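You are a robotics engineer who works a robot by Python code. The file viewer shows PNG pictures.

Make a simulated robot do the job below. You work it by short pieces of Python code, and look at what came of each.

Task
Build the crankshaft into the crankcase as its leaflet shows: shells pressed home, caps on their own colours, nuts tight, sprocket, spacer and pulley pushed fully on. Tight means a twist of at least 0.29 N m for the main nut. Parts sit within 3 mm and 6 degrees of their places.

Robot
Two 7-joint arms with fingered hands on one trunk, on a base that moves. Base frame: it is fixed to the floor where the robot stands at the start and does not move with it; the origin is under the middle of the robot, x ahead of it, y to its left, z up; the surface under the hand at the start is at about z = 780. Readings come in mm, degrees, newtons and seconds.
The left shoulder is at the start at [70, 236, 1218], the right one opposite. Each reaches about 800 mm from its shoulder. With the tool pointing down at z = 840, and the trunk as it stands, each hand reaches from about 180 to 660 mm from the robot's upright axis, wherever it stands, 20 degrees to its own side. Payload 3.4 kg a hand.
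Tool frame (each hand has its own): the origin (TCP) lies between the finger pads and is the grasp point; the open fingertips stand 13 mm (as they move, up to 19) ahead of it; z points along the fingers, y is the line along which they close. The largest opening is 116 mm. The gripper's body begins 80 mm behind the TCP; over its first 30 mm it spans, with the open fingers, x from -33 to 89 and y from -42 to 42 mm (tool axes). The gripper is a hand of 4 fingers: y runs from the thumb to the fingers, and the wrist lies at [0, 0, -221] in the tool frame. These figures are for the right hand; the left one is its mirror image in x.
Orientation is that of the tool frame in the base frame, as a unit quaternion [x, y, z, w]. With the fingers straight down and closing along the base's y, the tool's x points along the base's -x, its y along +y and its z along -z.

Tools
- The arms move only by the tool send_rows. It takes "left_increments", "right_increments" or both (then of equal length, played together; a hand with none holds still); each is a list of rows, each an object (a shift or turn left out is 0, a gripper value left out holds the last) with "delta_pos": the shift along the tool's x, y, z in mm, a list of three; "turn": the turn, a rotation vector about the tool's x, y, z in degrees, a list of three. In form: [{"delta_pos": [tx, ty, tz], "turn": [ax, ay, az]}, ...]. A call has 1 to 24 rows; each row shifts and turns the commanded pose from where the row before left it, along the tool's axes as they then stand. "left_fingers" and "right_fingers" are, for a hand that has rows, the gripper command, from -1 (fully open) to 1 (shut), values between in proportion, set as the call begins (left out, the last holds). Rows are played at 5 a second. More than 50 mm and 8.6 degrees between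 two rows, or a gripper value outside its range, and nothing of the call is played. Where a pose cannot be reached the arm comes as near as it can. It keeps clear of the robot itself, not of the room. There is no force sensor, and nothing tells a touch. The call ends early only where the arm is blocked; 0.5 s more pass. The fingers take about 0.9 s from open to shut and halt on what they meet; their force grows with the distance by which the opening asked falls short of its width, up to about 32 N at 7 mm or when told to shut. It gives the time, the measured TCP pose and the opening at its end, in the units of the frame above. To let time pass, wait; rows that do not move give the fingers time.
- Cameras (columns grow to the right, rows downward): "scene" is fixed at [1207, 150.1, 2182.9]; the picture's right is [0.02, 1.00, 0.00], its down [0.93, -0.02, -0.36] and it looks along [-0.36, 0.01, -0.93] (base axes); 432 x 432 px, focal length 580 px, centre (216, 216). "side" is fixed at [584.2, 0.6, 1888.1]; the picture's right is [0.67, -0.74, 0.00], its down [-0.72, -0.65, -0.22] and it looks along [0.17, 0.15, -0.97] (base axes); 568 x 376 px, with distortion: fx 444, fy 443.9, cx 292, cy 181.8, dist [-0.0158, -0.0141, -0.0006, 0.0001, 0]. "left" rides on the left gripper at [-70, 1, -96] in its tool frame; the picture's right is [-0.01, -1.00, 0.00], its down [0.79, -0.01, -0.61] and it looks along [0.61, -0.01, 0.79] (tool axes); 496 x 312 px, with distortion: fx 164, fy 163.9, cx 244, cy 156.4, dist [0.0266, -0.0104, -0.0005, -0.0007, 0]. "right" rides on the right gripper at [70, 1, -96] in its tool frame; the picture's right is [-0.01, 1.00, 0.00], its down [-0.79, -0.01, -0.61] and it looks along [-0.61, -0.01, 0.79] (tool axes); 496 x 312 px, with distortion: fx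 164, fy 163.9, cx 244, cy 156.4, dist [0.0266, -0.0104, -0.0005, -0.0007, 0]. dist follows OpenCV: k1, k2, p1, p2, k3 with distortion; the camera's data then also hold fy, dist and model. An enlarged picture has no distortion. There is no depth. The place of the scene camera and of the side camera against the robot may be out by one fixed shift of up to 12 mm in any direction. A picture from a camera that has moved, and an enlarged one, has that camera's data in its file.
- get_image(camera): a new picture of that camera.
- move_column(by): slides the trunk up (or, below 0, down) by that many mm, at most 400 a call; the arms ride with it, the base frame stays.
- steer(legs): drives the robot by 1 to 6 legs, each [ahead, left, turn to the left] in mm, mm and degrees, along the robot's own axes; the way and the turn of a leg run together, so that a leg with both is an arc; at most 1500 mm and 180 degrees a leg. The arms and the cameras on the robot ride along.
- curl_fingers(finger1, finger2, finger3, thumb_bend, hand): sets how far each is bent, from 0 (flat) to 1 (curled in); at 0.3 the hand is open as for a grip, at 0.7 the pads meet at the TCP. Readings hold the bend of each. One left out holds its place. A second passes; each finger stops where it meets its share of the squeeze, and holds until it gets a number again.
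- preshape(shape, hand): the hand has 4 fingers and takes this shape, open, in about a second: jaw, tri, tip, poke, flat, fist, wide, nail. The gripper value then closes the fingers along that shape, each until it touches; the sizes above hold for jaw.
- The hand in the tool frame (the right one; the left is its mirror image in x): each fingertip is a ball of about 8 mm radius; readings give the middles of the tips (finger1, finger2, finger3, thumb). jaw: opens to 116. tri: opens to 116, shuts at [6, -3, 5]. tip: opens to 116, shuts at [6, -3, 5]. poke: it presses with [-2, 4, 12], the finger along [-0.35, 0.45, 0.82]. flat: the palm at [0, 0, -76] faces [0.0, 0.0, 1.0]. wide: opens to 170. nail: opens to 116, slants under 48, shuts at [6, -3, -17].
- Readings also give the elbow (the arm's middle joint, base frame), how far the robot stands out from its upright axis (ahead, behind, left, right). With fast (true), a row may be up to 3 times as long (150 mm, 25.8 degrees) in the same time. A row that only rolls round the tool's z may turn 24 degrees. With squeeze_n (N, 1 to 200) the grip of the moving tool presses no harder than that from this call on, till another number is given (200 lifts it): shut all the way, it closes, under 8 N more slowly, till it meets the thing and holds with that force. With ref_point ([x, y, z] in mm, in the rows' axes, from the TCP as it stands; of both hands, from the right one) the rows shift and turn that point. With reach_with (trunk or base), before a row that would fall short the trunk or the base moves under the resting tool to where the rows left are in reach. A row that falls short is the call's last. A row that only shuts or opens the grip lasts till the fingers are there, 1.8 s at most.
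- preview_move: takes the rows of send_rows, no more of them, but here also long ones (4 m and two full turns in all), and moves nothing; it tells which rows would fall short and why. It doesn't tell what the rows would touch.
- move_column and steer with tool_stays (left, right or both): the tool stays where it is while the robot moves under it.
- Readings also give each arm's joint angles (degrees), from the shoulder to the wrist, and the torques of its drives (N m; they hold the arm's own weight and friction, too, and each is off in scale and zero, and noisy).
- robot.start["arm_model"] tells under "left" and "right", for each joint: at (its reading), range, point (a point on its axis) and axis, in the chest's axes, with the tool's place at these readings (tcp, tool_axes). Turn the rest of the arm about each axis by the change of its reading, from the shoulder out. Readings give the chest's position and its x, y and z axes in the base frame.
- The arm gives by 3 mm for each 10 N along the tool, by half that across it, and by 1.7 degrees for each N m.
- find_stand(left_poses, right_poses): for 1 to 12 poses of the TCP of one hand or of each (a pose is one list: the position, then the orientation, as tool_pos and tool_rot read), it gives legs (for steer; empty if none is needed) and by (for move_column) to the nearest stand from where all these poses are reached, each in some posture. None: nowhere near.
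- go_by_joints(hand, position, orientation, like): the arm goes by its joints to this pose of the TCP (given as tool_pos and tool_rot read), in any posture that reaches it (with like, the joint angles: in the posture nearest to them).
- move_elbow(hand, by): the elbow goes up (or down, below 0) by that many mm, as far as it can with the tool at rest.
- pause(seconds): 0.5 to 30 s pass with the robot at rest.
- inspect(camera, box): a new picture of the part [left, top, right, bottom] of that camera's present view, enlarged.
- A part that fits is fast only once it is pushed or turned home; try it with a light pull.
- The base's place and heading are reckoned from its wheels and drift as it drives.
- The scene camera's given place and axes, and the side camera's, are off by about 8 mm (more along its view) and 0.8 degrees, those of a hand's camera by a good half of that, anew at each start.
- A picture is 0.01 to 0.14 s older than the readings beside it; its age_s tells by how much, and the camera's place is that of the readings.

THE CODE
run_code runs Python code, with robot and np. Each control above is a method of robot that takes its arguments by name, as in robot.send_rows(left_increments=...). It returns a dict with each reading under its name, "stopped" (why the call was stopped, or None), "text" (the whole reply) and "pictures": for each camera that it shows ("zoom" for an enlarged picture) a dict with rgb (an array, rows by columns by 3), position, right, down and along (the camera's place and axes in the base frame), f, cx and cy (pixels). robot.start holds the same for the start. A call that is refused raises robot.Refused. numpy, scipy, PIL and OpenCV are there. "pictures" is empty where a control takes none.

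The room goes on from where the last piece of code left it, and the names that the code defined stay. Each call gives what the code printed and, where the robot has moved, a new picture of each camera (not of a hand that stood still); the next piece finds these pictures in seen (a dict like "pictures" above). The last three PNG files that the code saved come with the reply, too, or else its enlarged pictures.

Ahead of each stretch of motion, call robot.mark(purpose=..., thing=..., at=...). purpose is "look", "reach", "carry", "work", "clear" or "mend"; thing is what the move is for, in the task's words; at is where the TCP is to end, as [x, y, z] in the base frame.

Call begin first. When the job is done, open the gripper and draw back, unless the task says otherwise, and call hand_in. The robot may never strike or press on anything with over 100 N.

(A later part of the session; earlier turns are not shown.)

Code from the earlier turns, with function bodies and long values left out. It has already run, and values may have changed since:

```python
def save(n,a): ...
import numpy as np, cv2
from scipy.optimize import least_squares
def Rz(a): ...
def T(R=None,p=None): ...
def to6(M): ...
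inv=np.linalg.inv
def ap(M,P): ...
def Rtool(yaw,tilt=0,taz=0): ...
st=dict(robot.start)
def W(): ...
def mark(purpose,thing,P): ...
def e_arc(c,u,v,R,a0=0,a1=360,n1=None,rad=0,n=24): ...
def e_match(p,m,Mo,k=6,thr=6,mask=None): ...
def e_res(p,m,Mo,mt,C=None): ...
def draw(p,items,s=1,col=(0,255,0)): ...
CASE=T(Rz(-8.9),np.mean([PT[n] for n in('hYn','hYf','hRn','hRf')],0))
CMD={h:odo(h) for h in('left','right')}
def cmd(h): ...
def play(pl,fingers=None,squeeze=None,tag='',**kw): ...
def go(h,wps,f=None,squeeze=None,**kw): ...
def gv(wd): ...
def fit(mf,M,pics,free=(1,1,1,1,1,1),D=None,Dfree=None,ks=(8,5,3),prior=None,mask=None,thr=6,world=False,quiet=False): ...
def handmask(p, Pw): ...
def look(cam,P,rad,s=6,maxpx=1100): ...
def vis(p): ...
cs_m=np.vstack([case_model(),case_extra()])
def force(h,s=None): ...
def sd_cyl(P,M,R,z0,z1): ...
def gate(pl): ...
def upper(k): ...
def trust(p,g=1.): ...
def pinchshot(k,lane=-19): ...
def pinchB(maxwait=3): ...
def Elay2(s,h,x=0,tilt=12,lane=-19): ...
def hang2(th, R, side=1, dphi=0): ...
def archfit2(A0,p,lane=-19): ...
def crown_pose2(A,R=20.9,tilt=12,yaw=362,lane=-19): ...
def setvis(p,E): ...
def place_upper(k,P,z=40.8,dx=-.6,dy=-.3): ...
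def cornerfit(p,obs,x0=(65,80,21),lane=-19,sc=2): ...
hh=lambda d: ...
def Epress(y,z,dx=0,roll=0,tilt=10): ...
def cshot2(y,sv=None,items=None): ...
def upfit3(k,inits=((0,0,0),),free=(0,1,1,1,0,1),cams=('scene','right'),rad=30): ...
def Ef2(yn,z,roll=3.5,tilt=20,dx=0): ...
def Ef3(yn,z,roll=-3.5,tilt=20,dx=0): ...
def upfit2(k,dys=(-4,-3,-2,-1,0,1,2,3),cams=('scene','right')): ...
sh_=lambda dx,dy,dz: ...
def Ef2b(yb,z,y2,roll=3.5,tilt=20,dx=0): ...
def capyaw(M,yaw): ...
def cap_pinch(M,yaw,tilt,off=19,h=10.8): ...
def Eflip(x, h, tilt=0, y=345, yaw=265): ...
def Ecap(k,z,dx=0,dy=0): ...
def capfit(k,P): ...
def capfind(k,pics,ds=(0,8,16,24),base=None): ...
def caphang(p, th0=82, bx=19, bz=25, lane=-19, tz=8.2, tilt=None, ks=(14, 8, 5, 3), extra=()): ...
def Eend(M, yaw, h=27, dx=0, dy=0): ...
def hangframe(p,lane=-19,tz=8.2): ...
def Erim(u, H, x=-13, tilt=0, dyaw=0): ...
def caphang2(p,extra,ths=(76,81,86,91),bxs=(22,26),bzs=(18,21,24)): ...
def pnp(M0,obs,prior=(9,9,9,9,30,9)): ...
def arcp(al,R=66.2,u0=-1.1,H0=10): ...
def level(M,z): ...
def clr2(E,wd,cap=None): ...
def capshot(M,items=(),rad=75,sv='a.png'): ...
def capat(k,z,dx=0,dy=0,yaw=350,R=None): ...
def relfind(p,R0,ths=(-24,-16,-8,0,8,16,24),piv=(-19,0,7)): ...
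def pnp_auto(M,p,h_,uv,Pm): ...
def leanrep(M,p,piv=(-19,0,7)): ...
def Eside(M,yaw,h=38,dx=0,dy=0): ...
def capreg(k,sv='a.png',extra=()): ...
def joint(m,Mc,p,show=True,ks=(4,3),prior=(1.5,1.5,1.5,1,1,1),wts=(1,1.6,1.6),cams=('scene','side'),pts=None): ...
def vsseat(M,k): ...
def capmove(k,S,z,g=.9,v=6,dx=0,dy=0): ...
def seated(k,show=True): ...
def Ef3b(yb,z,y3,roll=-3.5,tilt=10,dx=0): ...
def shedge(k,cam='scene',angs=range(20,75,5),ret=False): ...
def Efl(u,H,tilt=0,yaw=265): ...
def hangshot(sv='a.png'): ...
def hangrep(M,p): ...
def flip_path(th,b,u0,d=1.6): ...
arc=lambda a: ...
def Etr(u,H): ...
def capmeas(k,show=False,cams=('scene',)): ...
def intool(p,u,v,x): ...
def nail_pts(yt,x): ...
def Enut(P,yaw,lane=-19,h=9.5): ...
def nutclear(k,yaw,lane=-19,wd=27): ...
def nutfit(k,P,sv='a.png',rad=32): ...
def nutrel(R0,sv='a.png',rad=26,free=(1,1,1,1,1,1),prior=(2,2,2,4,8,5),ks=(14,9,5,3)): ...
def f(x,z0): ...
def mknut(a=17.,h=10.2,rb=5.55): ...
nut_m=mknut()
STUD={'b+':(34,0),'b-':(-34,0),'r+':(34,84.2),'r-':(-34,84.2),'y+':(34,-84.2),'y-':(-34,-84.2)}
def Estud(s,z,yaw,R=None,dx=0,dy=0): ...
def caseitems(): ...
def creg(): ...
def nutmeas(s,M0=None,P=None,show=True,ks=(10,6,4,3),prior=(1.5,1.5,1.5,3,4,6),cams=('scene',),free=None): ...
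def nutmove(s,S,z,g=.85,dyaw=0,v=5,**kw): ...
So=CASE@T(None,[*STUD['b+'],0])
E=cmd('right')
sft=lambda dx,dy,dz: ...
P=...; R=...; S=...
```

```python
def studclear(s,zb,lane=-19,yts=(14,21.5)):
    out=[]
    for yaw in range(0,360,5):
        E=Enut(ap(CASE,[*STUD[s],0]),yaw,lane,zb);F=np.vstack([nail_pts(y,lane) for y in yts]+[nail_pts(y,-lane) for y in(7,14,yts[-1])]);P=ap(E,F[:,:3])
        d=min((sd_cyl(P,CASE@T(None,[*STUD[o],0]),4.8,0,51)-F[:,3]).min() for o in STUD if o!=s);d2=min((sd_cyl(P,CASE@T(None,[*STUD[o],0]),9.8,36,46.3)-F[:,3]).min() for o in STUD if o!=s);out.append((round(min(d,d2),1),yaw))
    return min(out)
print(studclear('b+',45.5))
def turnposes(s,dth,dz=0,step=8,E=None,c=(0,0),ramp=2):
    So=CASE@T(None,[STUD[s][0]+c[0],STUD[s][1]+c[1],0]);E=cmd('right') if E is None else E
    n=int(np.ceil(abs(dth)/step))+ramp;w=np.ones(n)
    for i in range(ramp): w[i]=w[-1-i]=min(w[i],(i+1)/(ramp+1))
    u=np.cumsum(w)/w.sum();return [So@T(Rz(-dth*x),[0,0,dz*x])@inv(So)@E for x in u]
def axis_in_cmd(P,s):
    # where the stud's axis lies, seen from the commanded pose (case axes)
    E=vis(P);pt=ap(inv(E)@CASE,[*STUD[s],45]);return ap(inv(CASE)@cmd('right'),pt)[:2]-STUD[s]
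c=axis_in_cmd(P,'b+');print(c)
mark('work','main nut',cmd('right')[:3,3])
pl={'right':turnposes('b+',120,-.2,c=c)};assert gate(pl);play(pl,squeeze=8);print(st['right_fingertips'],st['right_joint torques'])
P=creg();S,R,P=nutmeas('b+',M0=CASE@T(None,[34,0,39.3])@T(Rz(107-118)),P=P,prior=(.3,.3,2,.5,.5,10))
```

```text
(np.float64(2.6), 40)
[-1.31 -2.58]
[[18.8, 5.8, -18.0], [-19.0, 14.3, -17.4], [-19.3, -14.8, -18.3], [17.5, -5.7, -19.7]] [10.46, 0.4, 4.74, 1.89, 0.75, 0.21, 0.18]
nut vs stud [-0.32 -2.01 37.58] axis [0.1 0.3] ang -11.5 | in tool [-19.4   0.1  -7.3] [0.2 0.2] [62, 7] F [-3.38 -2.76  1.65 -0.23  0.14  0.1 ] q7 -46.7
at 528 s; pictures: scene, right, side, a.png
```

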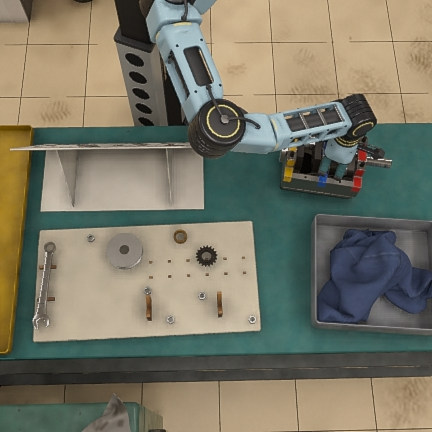

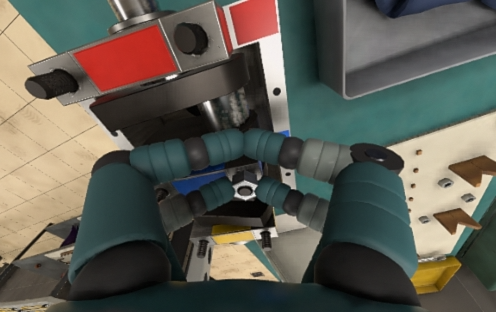

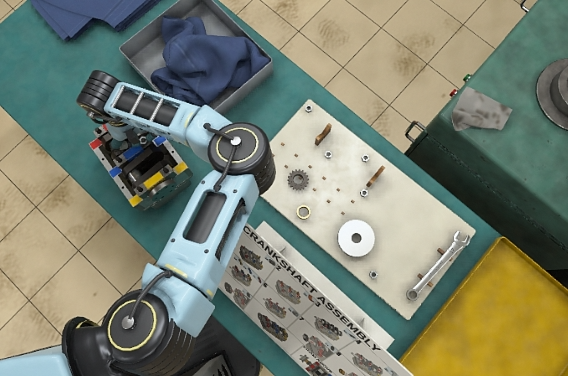

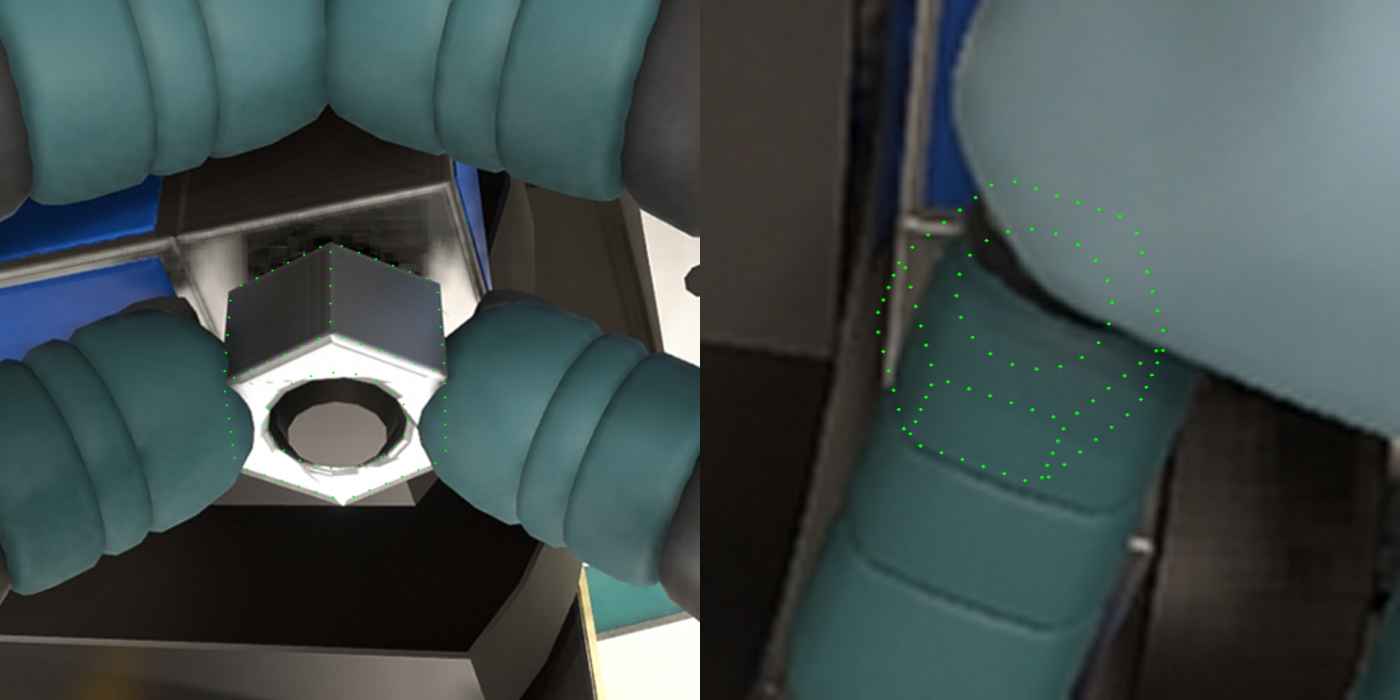

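```python
def casecheck():
    global CASE
    C0=CASE.copy();pts=ap(CASE,[[-75,-94,0],[75,-94,0],[-75,94,0],[75,94,0],[0,84,50],[0,-84,50]]);fx=[look(c,pts,12) for c in('scene','side')]
    CASE=fit(cs_m,CASE,fx,(1,1,0,0,0,1),ks=(10,6,4,3),mask=handmask,quiet=True);print('case moved',to6(inv(C0)@CASE)[[0,1,5]].round(2));return fx
top_m=e_arc([0,0,51],[1,0,0],[0,1,0],4.0,n=20)
def nutz(s,z0,a0=None,P=None,show=True,das=(0,-10,10,-20,20,30)):
    P=P or creg();E=vis(P);So=CASE@T(None,[*STUD[s],0])
    ty=np.degrees(np.arctan2(*(inv(CASE)@E)[[1,0],1]));a0=ty if a0 is None else a0
    q=look('right',ap(So,[0,0,z0+4]),22);q['shot']=P['shot'];res=[]
    for da in das:
        M=fit(nut_m,So@T(Rz(a0+da),[0,0,z0]),[q],(1,1,1,0,0,1),ks=(12,7,4,3),prior=[.08,.08,3,1,1,10],quiet=True,mask=handmask);res.append((len(e_match(q,nut_m,M,2,5,handmask)[0]),M))
    n,M=max(res,key=lambda x:x[0]);S=inv(So)@M;a=np.degrees(np.arctan2(S[1,0],S[0,0]));tp=ap(inv(So)@E,np.array(st['right_fingertips']))
    print('nut',S[:3,3].round(2),'ang %.1f (mod60 %.1f) vs hand %.1f'%(a,a%60,(a-ty+30)%60-30),'n',n,'| balls',tp[1].round(1),tp[2].round(1),'| axis in tool',ap(inv(E)@So,[0,0,45])[:2].round(1),'F',force('right').round(2),'q7',st['right_joint angles'][6],'t7',st['right_joint torques'][6])
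    if show: save('a.png',draw(q,[(nut_m,M),(top_m,So)],2))
    return S,P
fx=casecheck();S,P=nutz('b+',39.3)
```

```text
case moved [-0.01 -0.02 -0.02]
nut [-0.26 -1.77 37.83] ang -11.5 (mod60 48.5) vs hand 2.5 n 60 | balls [13.5 -5.1 47.7] [-14.8   1.7  48.5] | axis in tool [-17.3  -0. ] F [-3.38 -2.76  1.65 -0.23  0.14  0.1 ] q7 -46.7 t7 0.18
at 528 s; pictures: a.png
```

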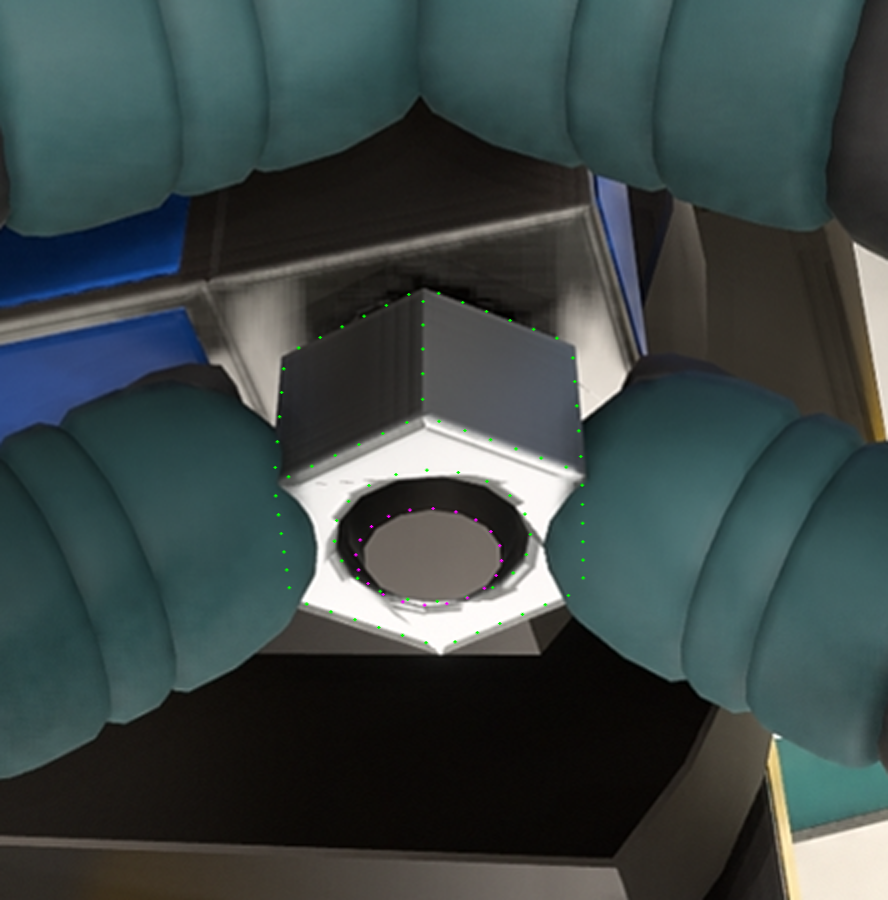

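```python
def nutz(s,z0,a0=None,P=None,show=True,das=(0,-10,10,-20,20,30)):
    P=P or creg();E=vis(P);So=CASE@T(None,[*STUD[s],0])
    ty=np.degrees(np.arctan2(*(inv(CASE)@E)[[1,0],1]));a0=ty if a0 is None else a0
    q=look('right',ap(So,[0,0,z0+4]),22);q['shot']=P['shot'];res=[]
    # put the stud's own tip where the picture has it, then fit height and angle only
    yv=inv(So)[:3,:3]@E[:3,1];Sr=So@T(Rz(ty))
    for da in das:
        M=fit(nut_m,Sr@T(None,[0,0,z0])@T(Rz(a0-ty+da)),[q],(0,0,1,0,0,1),ks=(12,7),quiet=True,mask=handmask)
        x=np.zeros(3);G=lambda y:T(None,y[0]*E[:3,1])@M@T(Rz(y[2]),[0,0,y[1]])
        for k in(6,3):
            mt=e_match(q,nut_m,G(x),k,5,handmask);x=least_squares(lambda y:e_res(q,nut_m,G(y),mt),x,loss='cauchy',f_scale=1.2).x
        M=G(x);res.append((len(e_match(q,nut_m,M,2,5,handmask)[0]),M))
    n,M=max(res,key=lambda x:x[0]);S=inv(So)@M;a=np.degrees(np.arctan2(S[1,0],S[0,0]));tp=ap(inv(So)@E,np.array(st['right_fingertips']))
    print('nut',S[:3,3].round(2),'ang mod60 %.1f vs hand %.1f (hand %.1f)'%(a%60,(a-ty+30)%60-30,ty),'n',n,'| ball z',tp[1:3,2].round(1),'| axis in tool',ap(inv(E)@So,[0,0,45])[:2].round(1),'F',force('right').round(2),'q7',st['right_joint angles'][6],'t7',st['right_joint torques'][6])
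    if show: save('a.png',draw(q,[(nut_m,M),(top_m,So)],2))
    return S,P
S,P=nutz('b+',39.3,P=P,show=False)
c=axis_in_cmd(P,'b+');print(c)
pl={'right':turnposes('b+',208,-.8,step=14,c=c)};print(len(pl['right']));r=play(pl,fast=True);print(st['right_fingertips'],st['clock'])
fx=casecheck();S,P=nutz('b+',38.6)
```

```text
nut [ 0.11 -0.03 39.7 ] ang mod60 47.9 vs hand 2.0 (hand -14.0) n 61 | ball z [47.7 48.5] | axis in tool [-17.3  -0. ] F [-3.38 -2.76  1.65 -0.23  0.14  0.1 ] q7 -46.7 t7 0.18
[-0.69 -2.06]
17
[[18.8, 5.8, -18.0], [-19.0, 14.3, -17.4], [-19.1, -15.2, -17.8], [17.5, -5.7, -19.7]] 531.6
case moved [0.01 0.   0.03]
nut [ 0.2  -0.18 39.81] ang mod60 21.5 vs hand 3.9 (hand 137.6) n 57 | ball z [47.2 47.7] | axis in tool [-17.4  -0.4] F [ 1.26  0.59  1.64 -0.24 -0.18  0.  ] q7 165.7 t7 0.08
at 532 s; pictures: scene, right, side, a.png
```

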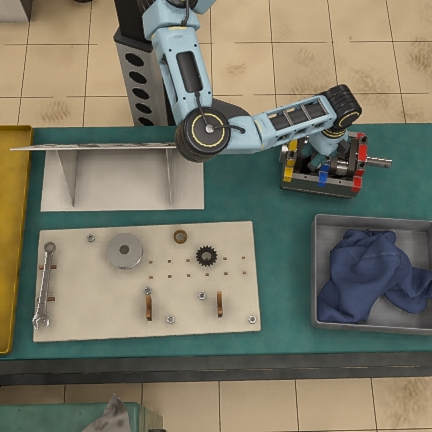

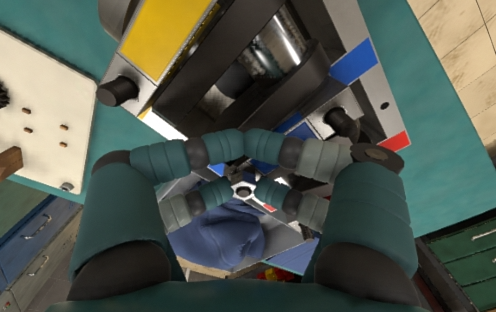

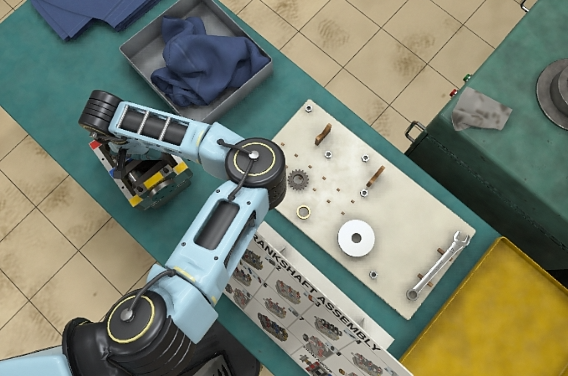

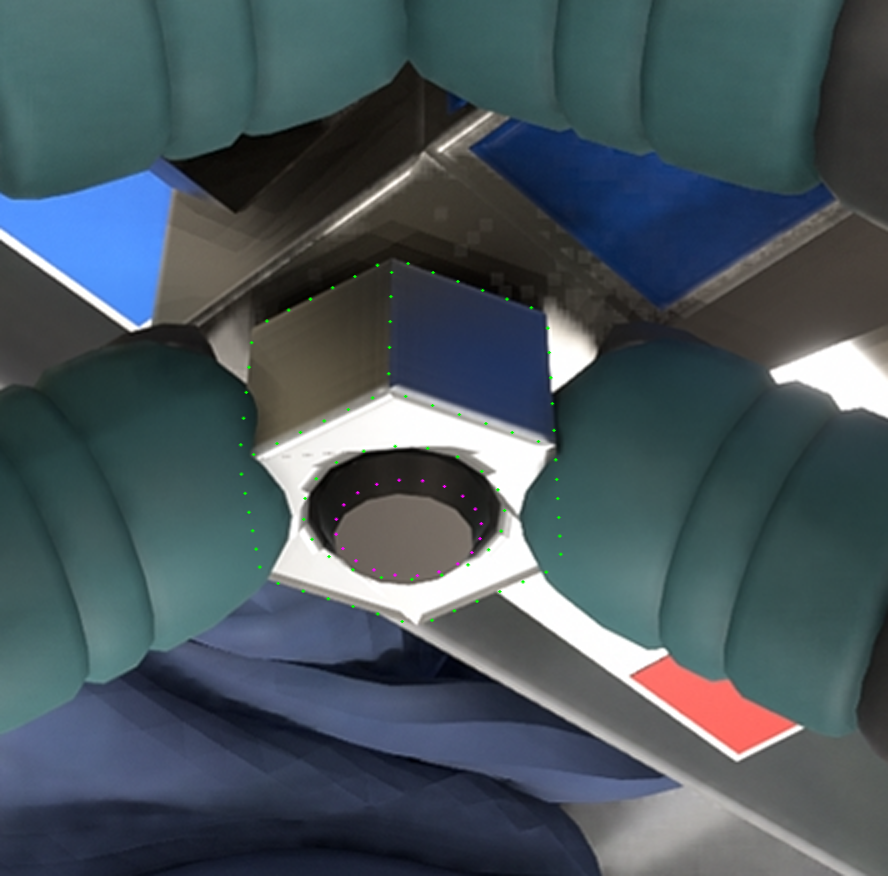

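```python
top_m=e_arc([0,0,51],[1,0,0],[0,1,0],3.85,n=24)
def nutz(s,z0,a0=None,P=None,show=True,das=(0,-10,10,-20,20,30)):
    P=P or creg();E=vis(P);So=CASE@T(None,[*STUD[s],0])
    ty=np.degrees(np.arctan2(*(inv(CASE)@E)[[1,0],1]));a0=ty if a0 is None else a0
    q=look('right',ap(So,[0,0,z0+4]),22);q['shot']=P['shot'];res=[];Sr=So@T(Rz(ty))
    # the stud's own tip fixes the picture; its shift counts along the hand's x and y
    G0=lambda y:T(None,y[0]*E[:3,0]+y[1]*E[:3,1])@So;best_=(0,np.zeros(2))
    for x0 in(-1.5,-.75,0,.75,1.5):
        y=np.array([x0,0.])
        for k in(7,4,2):
            mt=e_match(q,top_m,G0(y),k,5,handmask)
            if len(mt[0])<6: break
            y=least_squares(lambda y:e_res(q,top_m,G0(y),mt),y,loss='cauchy',f_scale=1).x
        n=len(e_match(q,top_m,G0(y),1.2,8,handmask)[0])
        if n>best_[0]: best_=(n,y)
    sh=best_[1] if best_[0]>=12 else np.zeros(2);S1=G0(sh)
    for da in das:
        x=np.array([z0,a0+da]);G=lambda y:S1@T(Rz(y[1]),[0,0,y[0]])
        for k in(12,7,4,3):
            mt=e_match(q,nut_m,G(x),k,5,handmask);x=least_squares(lambda y:e_res(q,nut_m,G(y),mt),x,loss='cauchy',f_scale=max(1.2,k/4)).x
        res.append((len(e_match(q,nut_m,G(x),2,5,handmask)[0]),x))
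    n,x=max(res,key=lambda x:x[0]);a=x[1];tp=ap(inv(So)@E,np.array(st['right_fingertips']));ax=ap(inv(E)@S1,[0,0,45])[:2]
    print('nut z %.2f ang %.1f vs hand %.1f (hand %.1f)'%(x[0],a%60,(a-ty+30)%60-30,ty),'n',n,best_[0],'tip shift',sh.round(1),'| ball z',tp[1:3,2].round(1),'| axis in tool',ax.round(1),'F',force('right').round(2),'q7',st['right_joint angles'][6],'t7',st['right_joint torques'][6])
    if show: save('a.png',draw(q,[(nut_m,S1@T(Rz(a),[0,0,x[0]])),(top_m,S1)],2))
    return dict(z=x[0],a=a,ty=ty,ax=ax,zb=tp[1:3,2].mean(),P=P,da=(a-ty+30)%60-30)
N=nutz('b+',38.8,P=P,show=False)
def Escrew(s,yaw,zb,c): return CASE@T(None,c)@T(Rtool(yaw),[*STUD[s],zb])@T(None,[19.1,0.3,17.6])
def offs(P): return ap(inv(CASE)@cmd('right'),[-19,0,-17])-ap(inv(CASE)@vis(P),[-19,0,-17])
def cyaw(): return np.degrees(np.arctan2(*(inv(CASE)@cmd('right'))[[1,0],1]))
def sweep(s,dth,zb1,c1,step=22,ramp=2):
    # turn about the stud (dth>0: anticlockwise), ending with the balls at zb1 and the offset c1
    E0=cmd('right');y0=cyaw();n=int(np.ceil(abs(dth)/step))+ramp;w=np.ones(n)
    for i in range(ramp): w[i]=w[-1-i]=min(w[i],(i+1)/(ramp+1))
    u=np.cumsum(w)/w.sum();A=Escrew(s,y0,zb1,c1);d=E0[:3,3]-A[:3,3]
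    return [T(None,d*(1-x))@Escrew(s,y0+dth*x,zb1,c1) for x in u]
c=offs(P);print(c,cyaw())
Ec=cmd('right');pl={'right':[Ec,Ec]+sweep('b+',300+N['da'],47.3,np.array([-1,-2.2,c[2]]))};play(pl,{'right':gv(28)},fast=True);print(st['right_fingertips'],st['clock'])
N=nutz('b+',38.8);print(offs(N['P']))
```

```text
nut z 39.01 ang 20.9 vs hand 3.3 (hand 137.6) n 56 24 tip shift [-1.  -0.3] | ball z [47.2 47.7] | axis in tool [-18.4  -0.7] F [ 1.26  0.59  1.64 -0.24 -0.18  0.  ] q7 165.7 t7 0.08
[-0.35 -2.29 -1.49] 137.95785526500643
[[19.7, 22.2, -17.3], [-19.0, 22.1, -16.9], [-18.6, -21.9, -17.8], [18.2, -21.4, -17.6]] 536.5
nut z 39.15 ang 22.8 vs hand 1.7 (hand 81.1) n 52 20 tip shift [-0.2 -0.1] | ball z [45.3 45.8] | axis in tool [-19.5  -0.9] F [ 0.14  0.14  0.15  0.14 -0.06 -0.01] q7 -136.1 t7 0.07
[-0.95 -2.77  0.02]
at 536 s; pictures: scene, right, side, a.png
```

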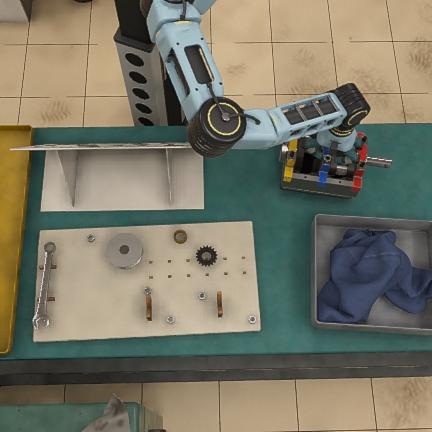

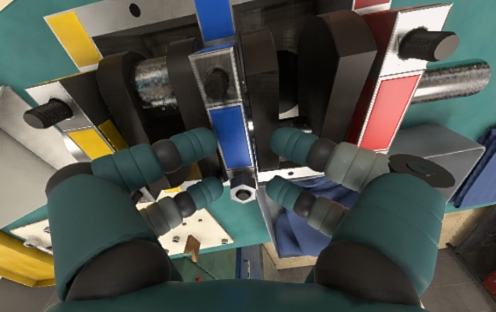

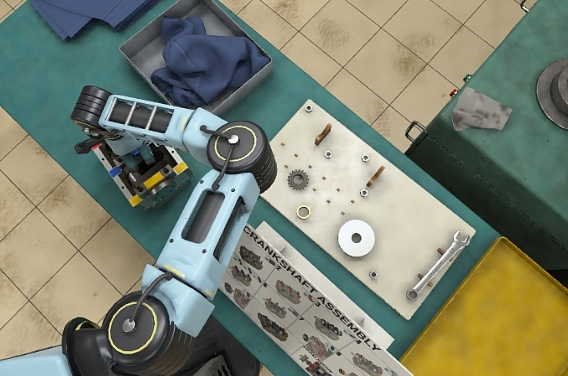

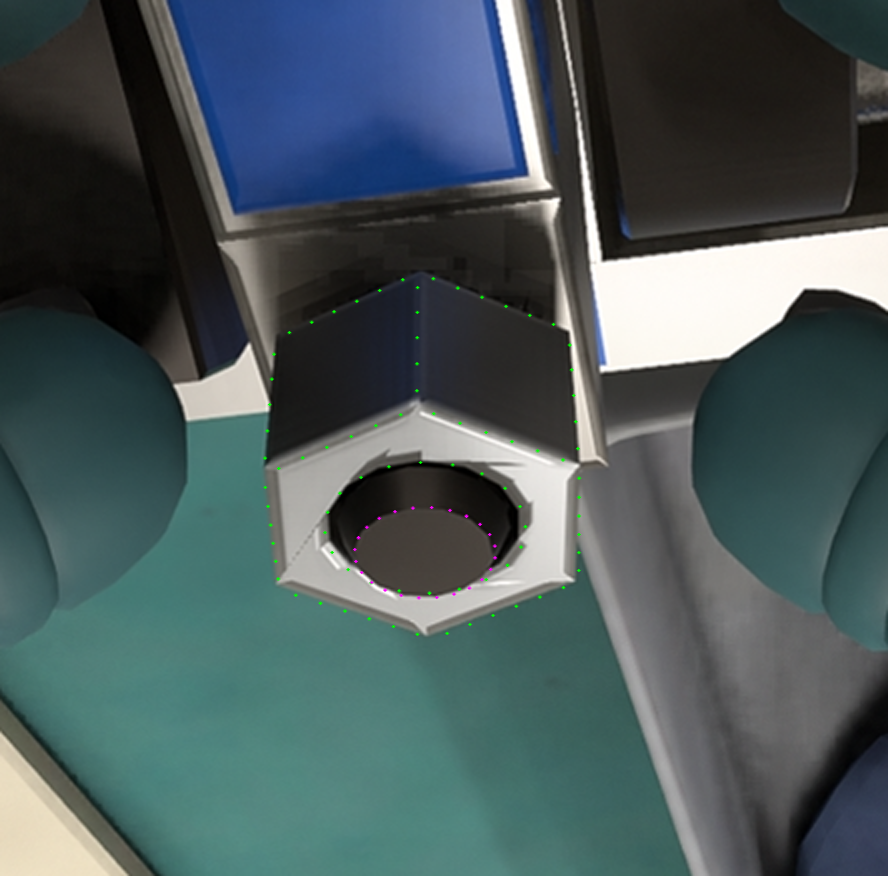

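```python
def stroke(s,dth,zb0,dz,c,squeeze=8,step=20,wait=3,dxy=(0,0)):
    E=Escrew(s,cyaw(),zb0,np.array(c,float))@T(None,[*dxy,0]);CM=CMD['right'].copy();CMD['right']=inv(W())@E
    ps=sweep(s,-dth,zb0+dz,np.array(c,float),step);CMD['right']=CM
    return play({'right':[E]*wait+ps},{'right':1},squeeze,fast=True)
def rewind(s,dth,zb,c,wd=28):
    Ec=cmd('right');return play({'right':[Ec,Ec]+sweep(s,dth,zb,np.array(c,float),24)},{'right':gv(wd)},fast=True)
cc=[-.8,-2.6,0]
stroke('b+',303,47.2,-1.0,cc);print(st['right_fingertips'],st['clock'])
fx=casecheck();N=nutz('b+',37.8);print(offs(N['P']))
```

```text
[[19.0, 6.1, -18.6], [-19.5, 14.1, -18.1], [-19.2, -14.8, -18.0], [17.8, -6.1, -18.8]] 541.2
case moved [-0.   -0.   -0.02]
nut z 37.83 ang 49.2 vs hand -28.8 (hand 138.0) n 55 24 tip shift [-0.8 -0.3] | ball z [47.3 47.4] | axis in tool [-22.1  -0.8] F [-2.2   1.09  0.12  0.06  0.13 -0.02] q7 165.7 t7 0.06
[ 0.83 -1.05 -0.7 ]
at 541 s; pictures: scene, right, side, a.png
```

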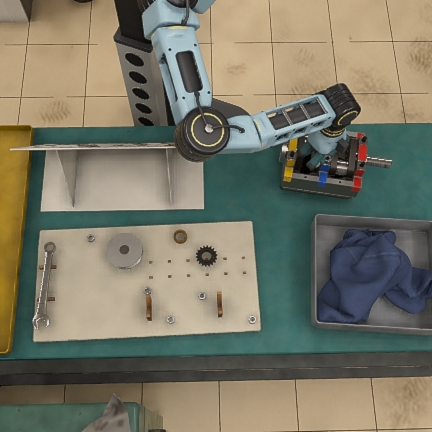

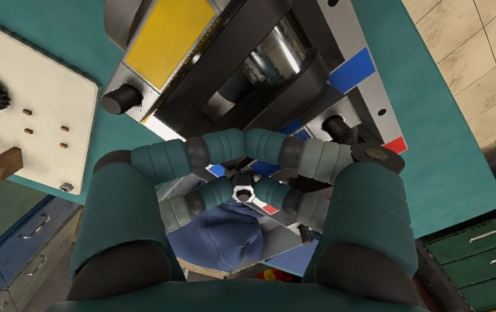

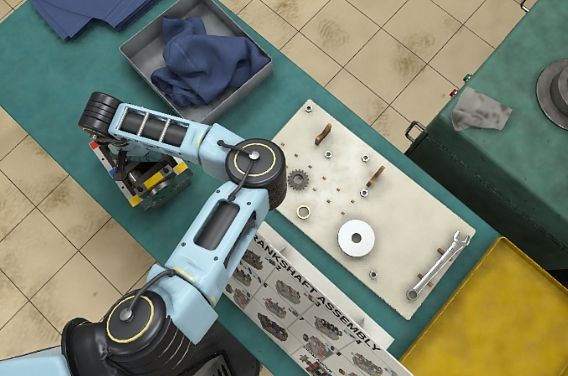

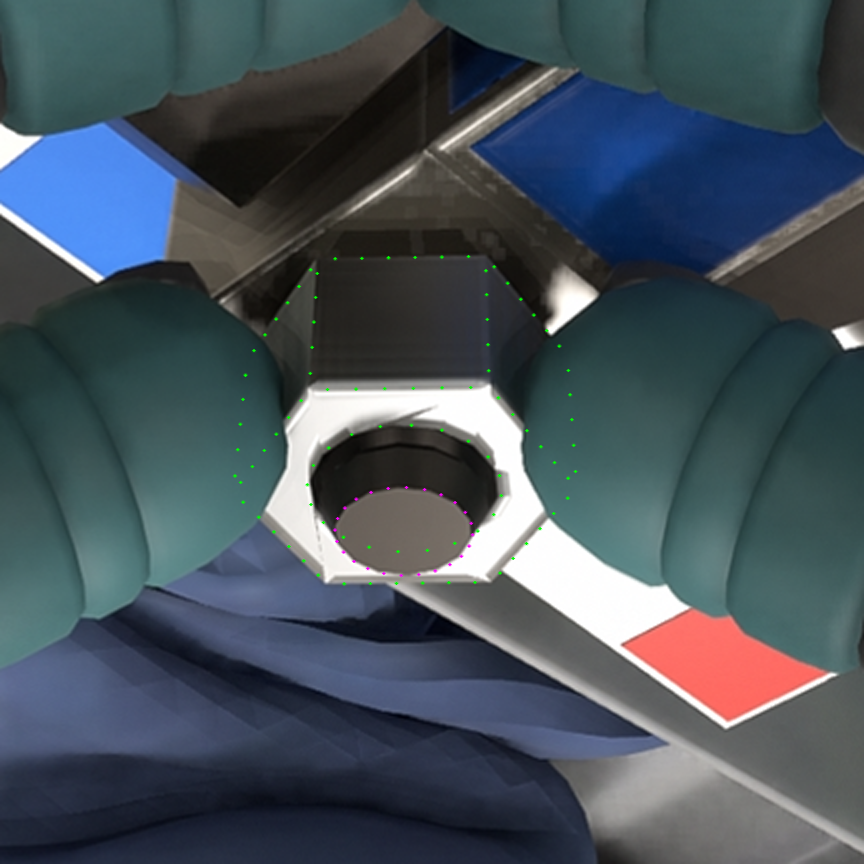

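```python
rewind('b+',360+N['da'],46.2,[-.6,-2.3,0]);N=nutz('b+',37.8,show=False);print(offs(N['P']))
d=N['ax']-[-19.1,-.3];print(d)
stroke('b+',329,46.2,-.4,[-.6,-2.3,0],squeeze=10,step=16,dxy=tuple(.7*d));print(st['right_fingertips'],st['clock'])
fx=casecheck();N=nutz('b+',36.5);print(offs(N['P']))
```

```text
nut z 37.90 ang 49.0 vs hand -0.7 (hand 109.6) n 67 24 tip shift [-0.1 -0.1] | ball z [47.2 46.5] | axis in tool [-18.3   0.5] F [-0.06  0.95 -0.46  0.34  0.07 -0.03] q7 -163.8 t7 0.05
[-1.71 -1.71 -0.22]
[0.79 0.81]
[[18.4, 5.2, -19.4], [-19.0, 12.8, -19.3], [-19.3, -14.5, -17.8], [18.3, -4.8, -19.0]] 553.5
case moved [-0.01  0.01 -0.  ]
nut z 36.45 ang 24.1 vs hand 3.9 (hand 140.3) n 51 22 tip shift [-0.8 -0.4] | ball z [49.1 47.6] | axis in tool [-19.2  -0.9] F [ 0.88 -0.07 -1.83 -0.18 -0.16  0.04] q7 163.0 t7 0.12
[-0.86 -3.01 -1.6 ]
at 554 s; pictures: scene, side, a.png
```

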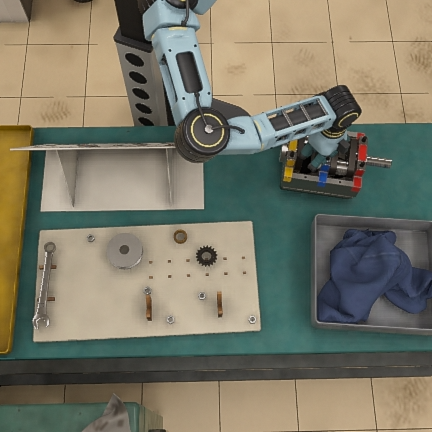

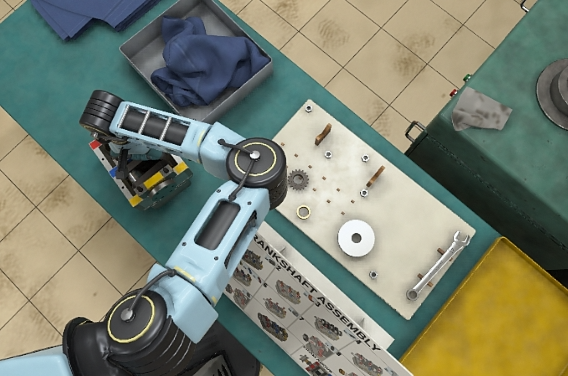

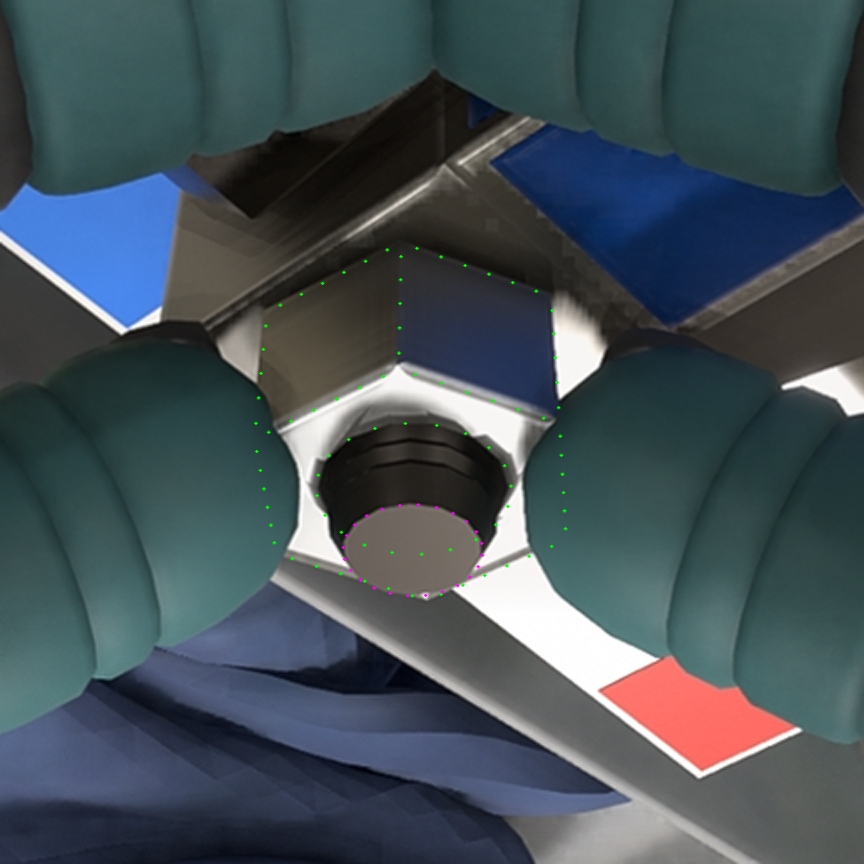

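```python
rewind('b+',180+N['da'],45.9,[-.6,-2.3,-.3]);N=nutz('b+',36.4,show=False);print(offs(N['P']))
d=N['ax']-[-19.1,-.3];print(d)
E=cmd('right')@T(None,[*(.8*d),max(0,N['zb']-45.6)+.5]);play({'right':[E]*4},{'right':1},200);print(st['right_fingertips'],st['right_grip_width'])
N=nutz('b+',36.4)
def nuttorque():
    w=force('right');return w[5]+.0191*w[1]
print(nuttorque())
```

```text
nut z 36.42 ang 24.4 vs hand 0.1 (hand -35.6) n 65 20 tip shift [-0.   0.1] | ball z [45.7 45.7] | axis in tool [-17.2   0.1] F [ 0.42 -1.32  0.4  -0.34 -0.07 -0.07] q7 -26.0 t7 0.01
[ 0.73 -0.95 -0.13]
[1.87 0.37]
[[19.2, 5.8, -17.4], [-19.0, 15.4, -18.0], [-18.9, -14.1, -17.9], [18.1, -6.2, -18.1]] 2.5
nut z 36.45 ang 23.9 vs hand -0.4 (hand -35.7) n 50 19 tip shift [-0.   0.1] | ball z [45.7 45.3] | axis in tool [-17.5  -0.2] F [ 1.09 -0.87  0.81 -0.19 -0.13  0.08] q7 -26.0 t7 0.16
0.06511564705288514
at 559 s; pictures: scene, right, side, a.png
```

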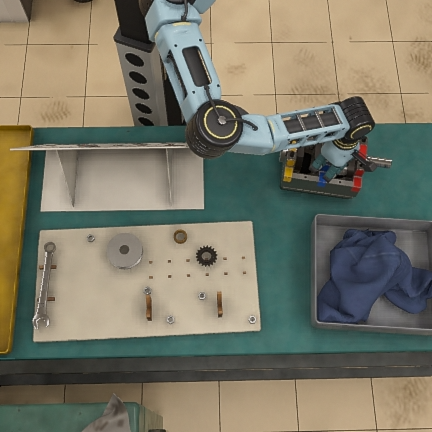

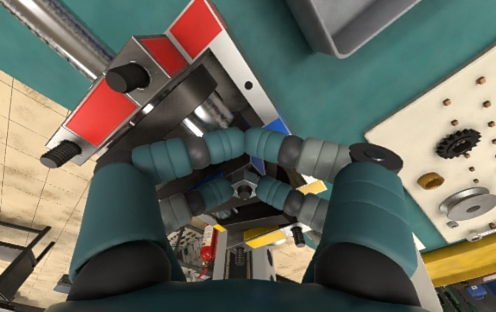

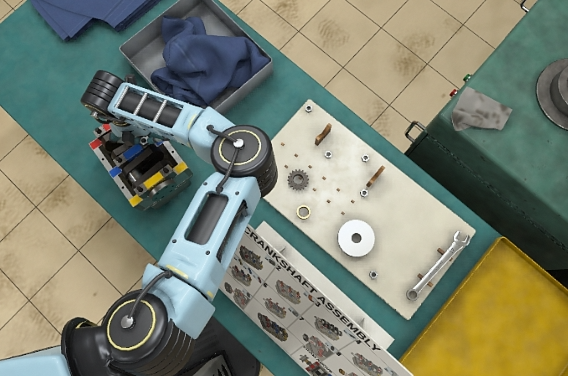

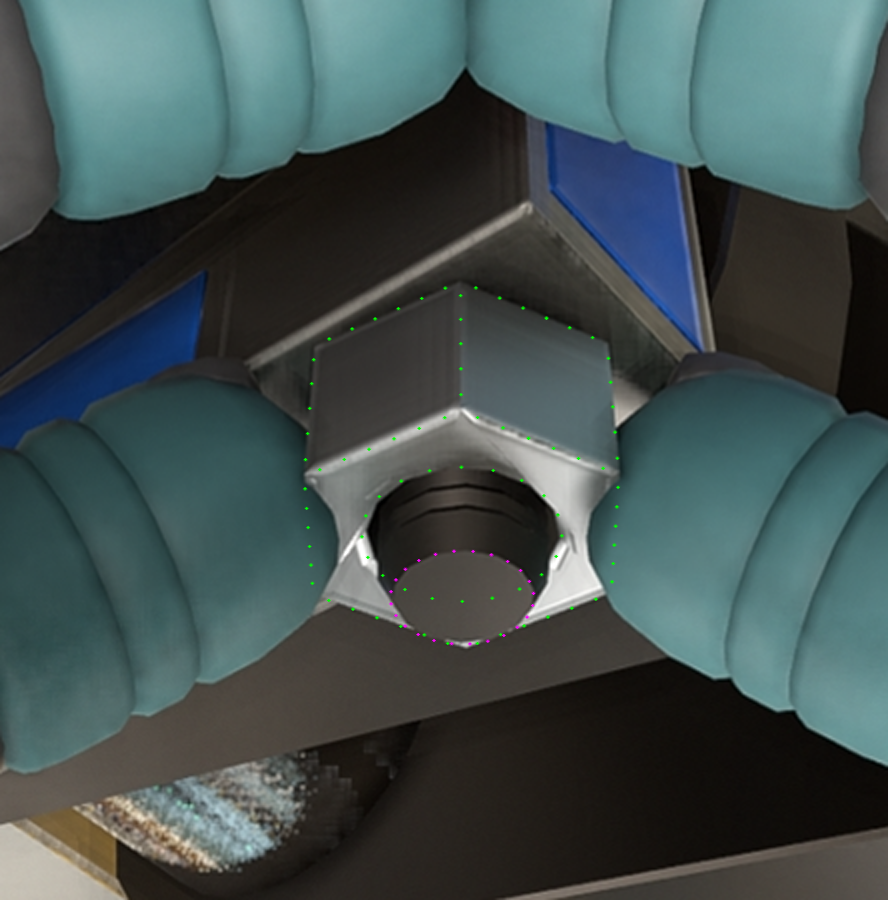

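```python
for i in range(4):
    c=axis_in_cmd(N['P'],'b+');play({'right':turnposes('b+',30,0,step=8,c=c,ramp=1)});N=nutz('b+',36.3);print('   T %.2f'%nuttorque(),st['right_fingertips'][1:3])
    if abs(N['da'])>8: break
```

```text
nut z 36.31 ang 55.5 vs hand 1.2 (hand -65.6) n 44 19 tip shift [0.  0.1] | ball z [44.9 46.4] | axis in tool [-17.7   0.3] F [ 1.66 -4.69 -0.42 -0.13 -0.13  0.15] q7 3.1 t7 0.23
   T 0.06 [[-18.9, 12.8, -18.0], [-19.4, -12.8, -19.6]]
nut z 36.36 ang 24.5 vs hand -0.0 (hand -95.5) n 33 24 tip shift [ 0.1 -0.2] | ball z [45.1 44.7] | axis in tool [-17.5   0.1] F [-0.58 -2.56 -3.94 -0.1   0.08  0.11] q7 33.6 t7 0.19
   T 0.06 [[-18.9, 12.8, -18.0], [-19.3, -12.5, -17.7]]
nut z 36.08 ang 55.1 vs hand 0.4 (hand -125.3) n 38 17 tip shift [ 0.2 -0.5] | ball z [45.2 44.7] | axis in tool [-17.5   0.1] F [-0.2  -2.17 -5.5   0.15 -0.12  0.1 ] q7 64.7 t7 0.18
   T 0.06 [[-18.9, 12.8, -18.0], [-19.3, -12.5, -17.7]]
nut z 36.01 ang 25.6 vs hand 1.1 (hand -155.6) n 29 22 tip shift [-0.  -0.2] | ball z [44.9 46.4] | axis in tool [-17.3   0.2] F [-3.22 -2.46 -2.49  0.15  0.19  0.12] q7 96.1 t7 0.2
   T 0.07 [[-18.9, 12.8, -18.0], [-19.2, -13.2, -19.5]]
at 565 s; pictures: scene, right, side, a.png
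```

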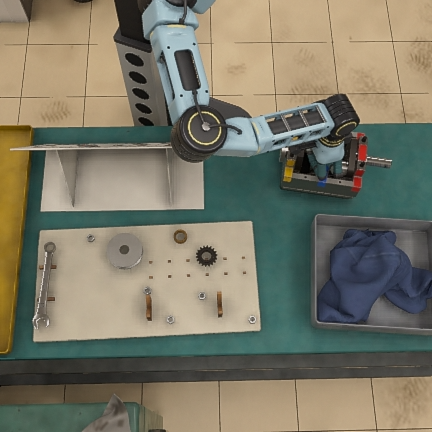

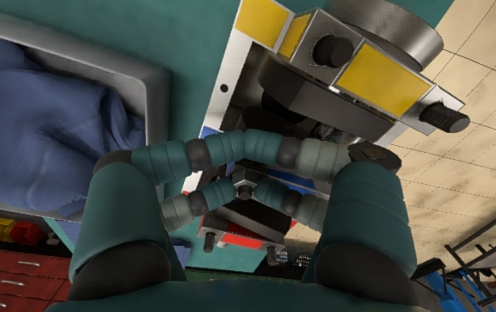

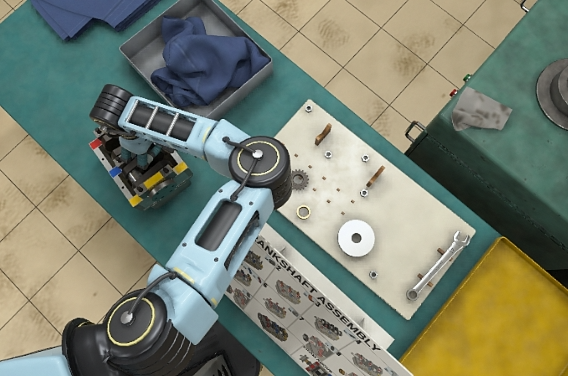

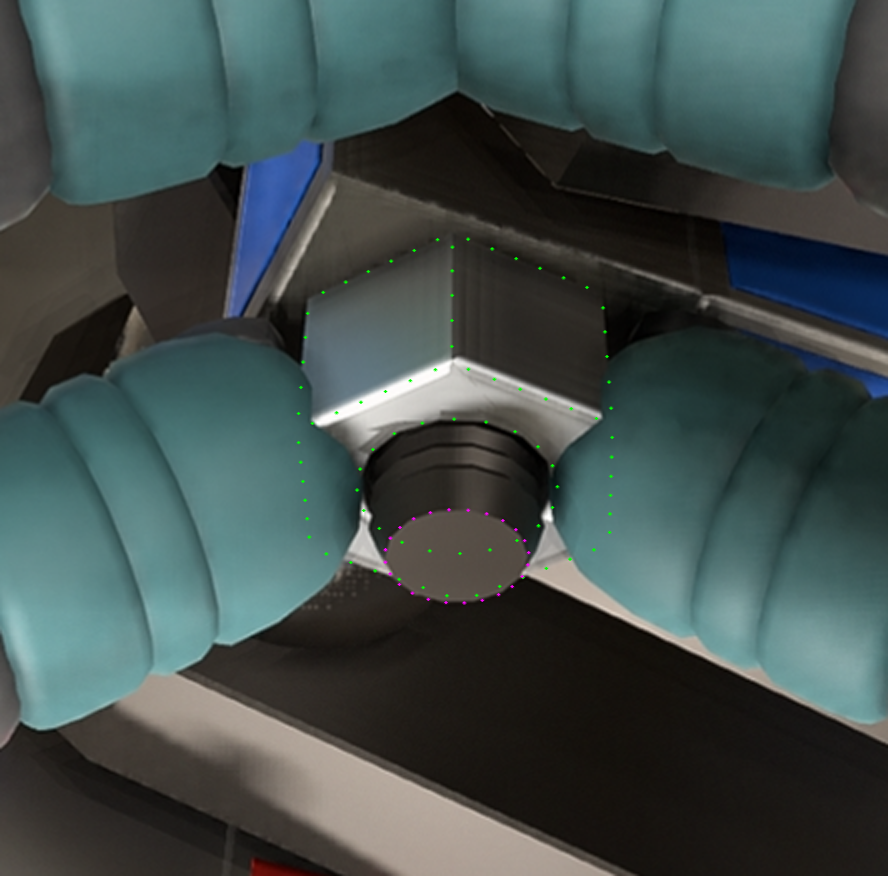

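```python
for i in range(4):
    c=axis_in_cmd(N['P'],'b+');play({'right':turnposes('b+',17,0,step=8,c=c,ramp=1)});N=nutz('b+',36.0);print('   T %.2f'%nuttorque(),st['right_fingertips'][1:3])
    if abs(N['da'])>8: break
fx=casecheck()
```

```text
nut z 35.97 ang 8.8 vs hand 1.2 (hand -172.5) n 32 23 tip shift [ 0.1 -0.1] | ball z [45.  46.6] | axis in tool [-17.    0.2] F [-5.35 -3.85 -3.18 -0.09  0.34  0.09] q7 113.9 t7 0.17
   T 0.02 [[-18.9, 12.8, -18.0], [-19.2, -13.2, -19.5]]
nut z 36.03 ang 52.1 vs hand 1.5 (hand 170.6) n 40 23 tip shift [-0.3  0. ] | ball z [45.3 46.2] | axis in tool [-17.3   0.2] F [-2.83 -0.93 -3.46  0.06  0.23  0.08] q7 131.5 t7 0.16
   T 0.06 [[-18.9, 12.8, -18.0], [-19.6, -13.3, -18.8]]
nut z 35.89 ang 36.0 vs hand 2.3 (hand 153.6) n 38 24 tip shift [-0.5 -0.3] | ball z [45.8 46.5] | axis in tool [-17.4   0.3] F [-0.91 -2.23 -5.21  0.1   0.25  0.17] q7 149.4 t7 0.25
   T 0.13 [[-18.9, 12.8, -18.0], [-18.6, -13.2, -18.6]]
nut z 35.98 ang 20.9 vs hand 4.2 (hand 136.7) n 27 21 tip shift [-0.5 -0.2] | ball z [45.4 45.5] | axis in tool [-17.2   0.1] F [-0.98 -2.2  -2.96 -0.25  0.01  0.16] q7 166.3 t7 0.24
   T 0.12 [[-18.9, 12.8, -18.0], [-19.0, -12.9, -17.9]]
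case moved [ 0.98  1.44 -0.  ]
at 573 s; pictures: scene, right, side, a.png
```

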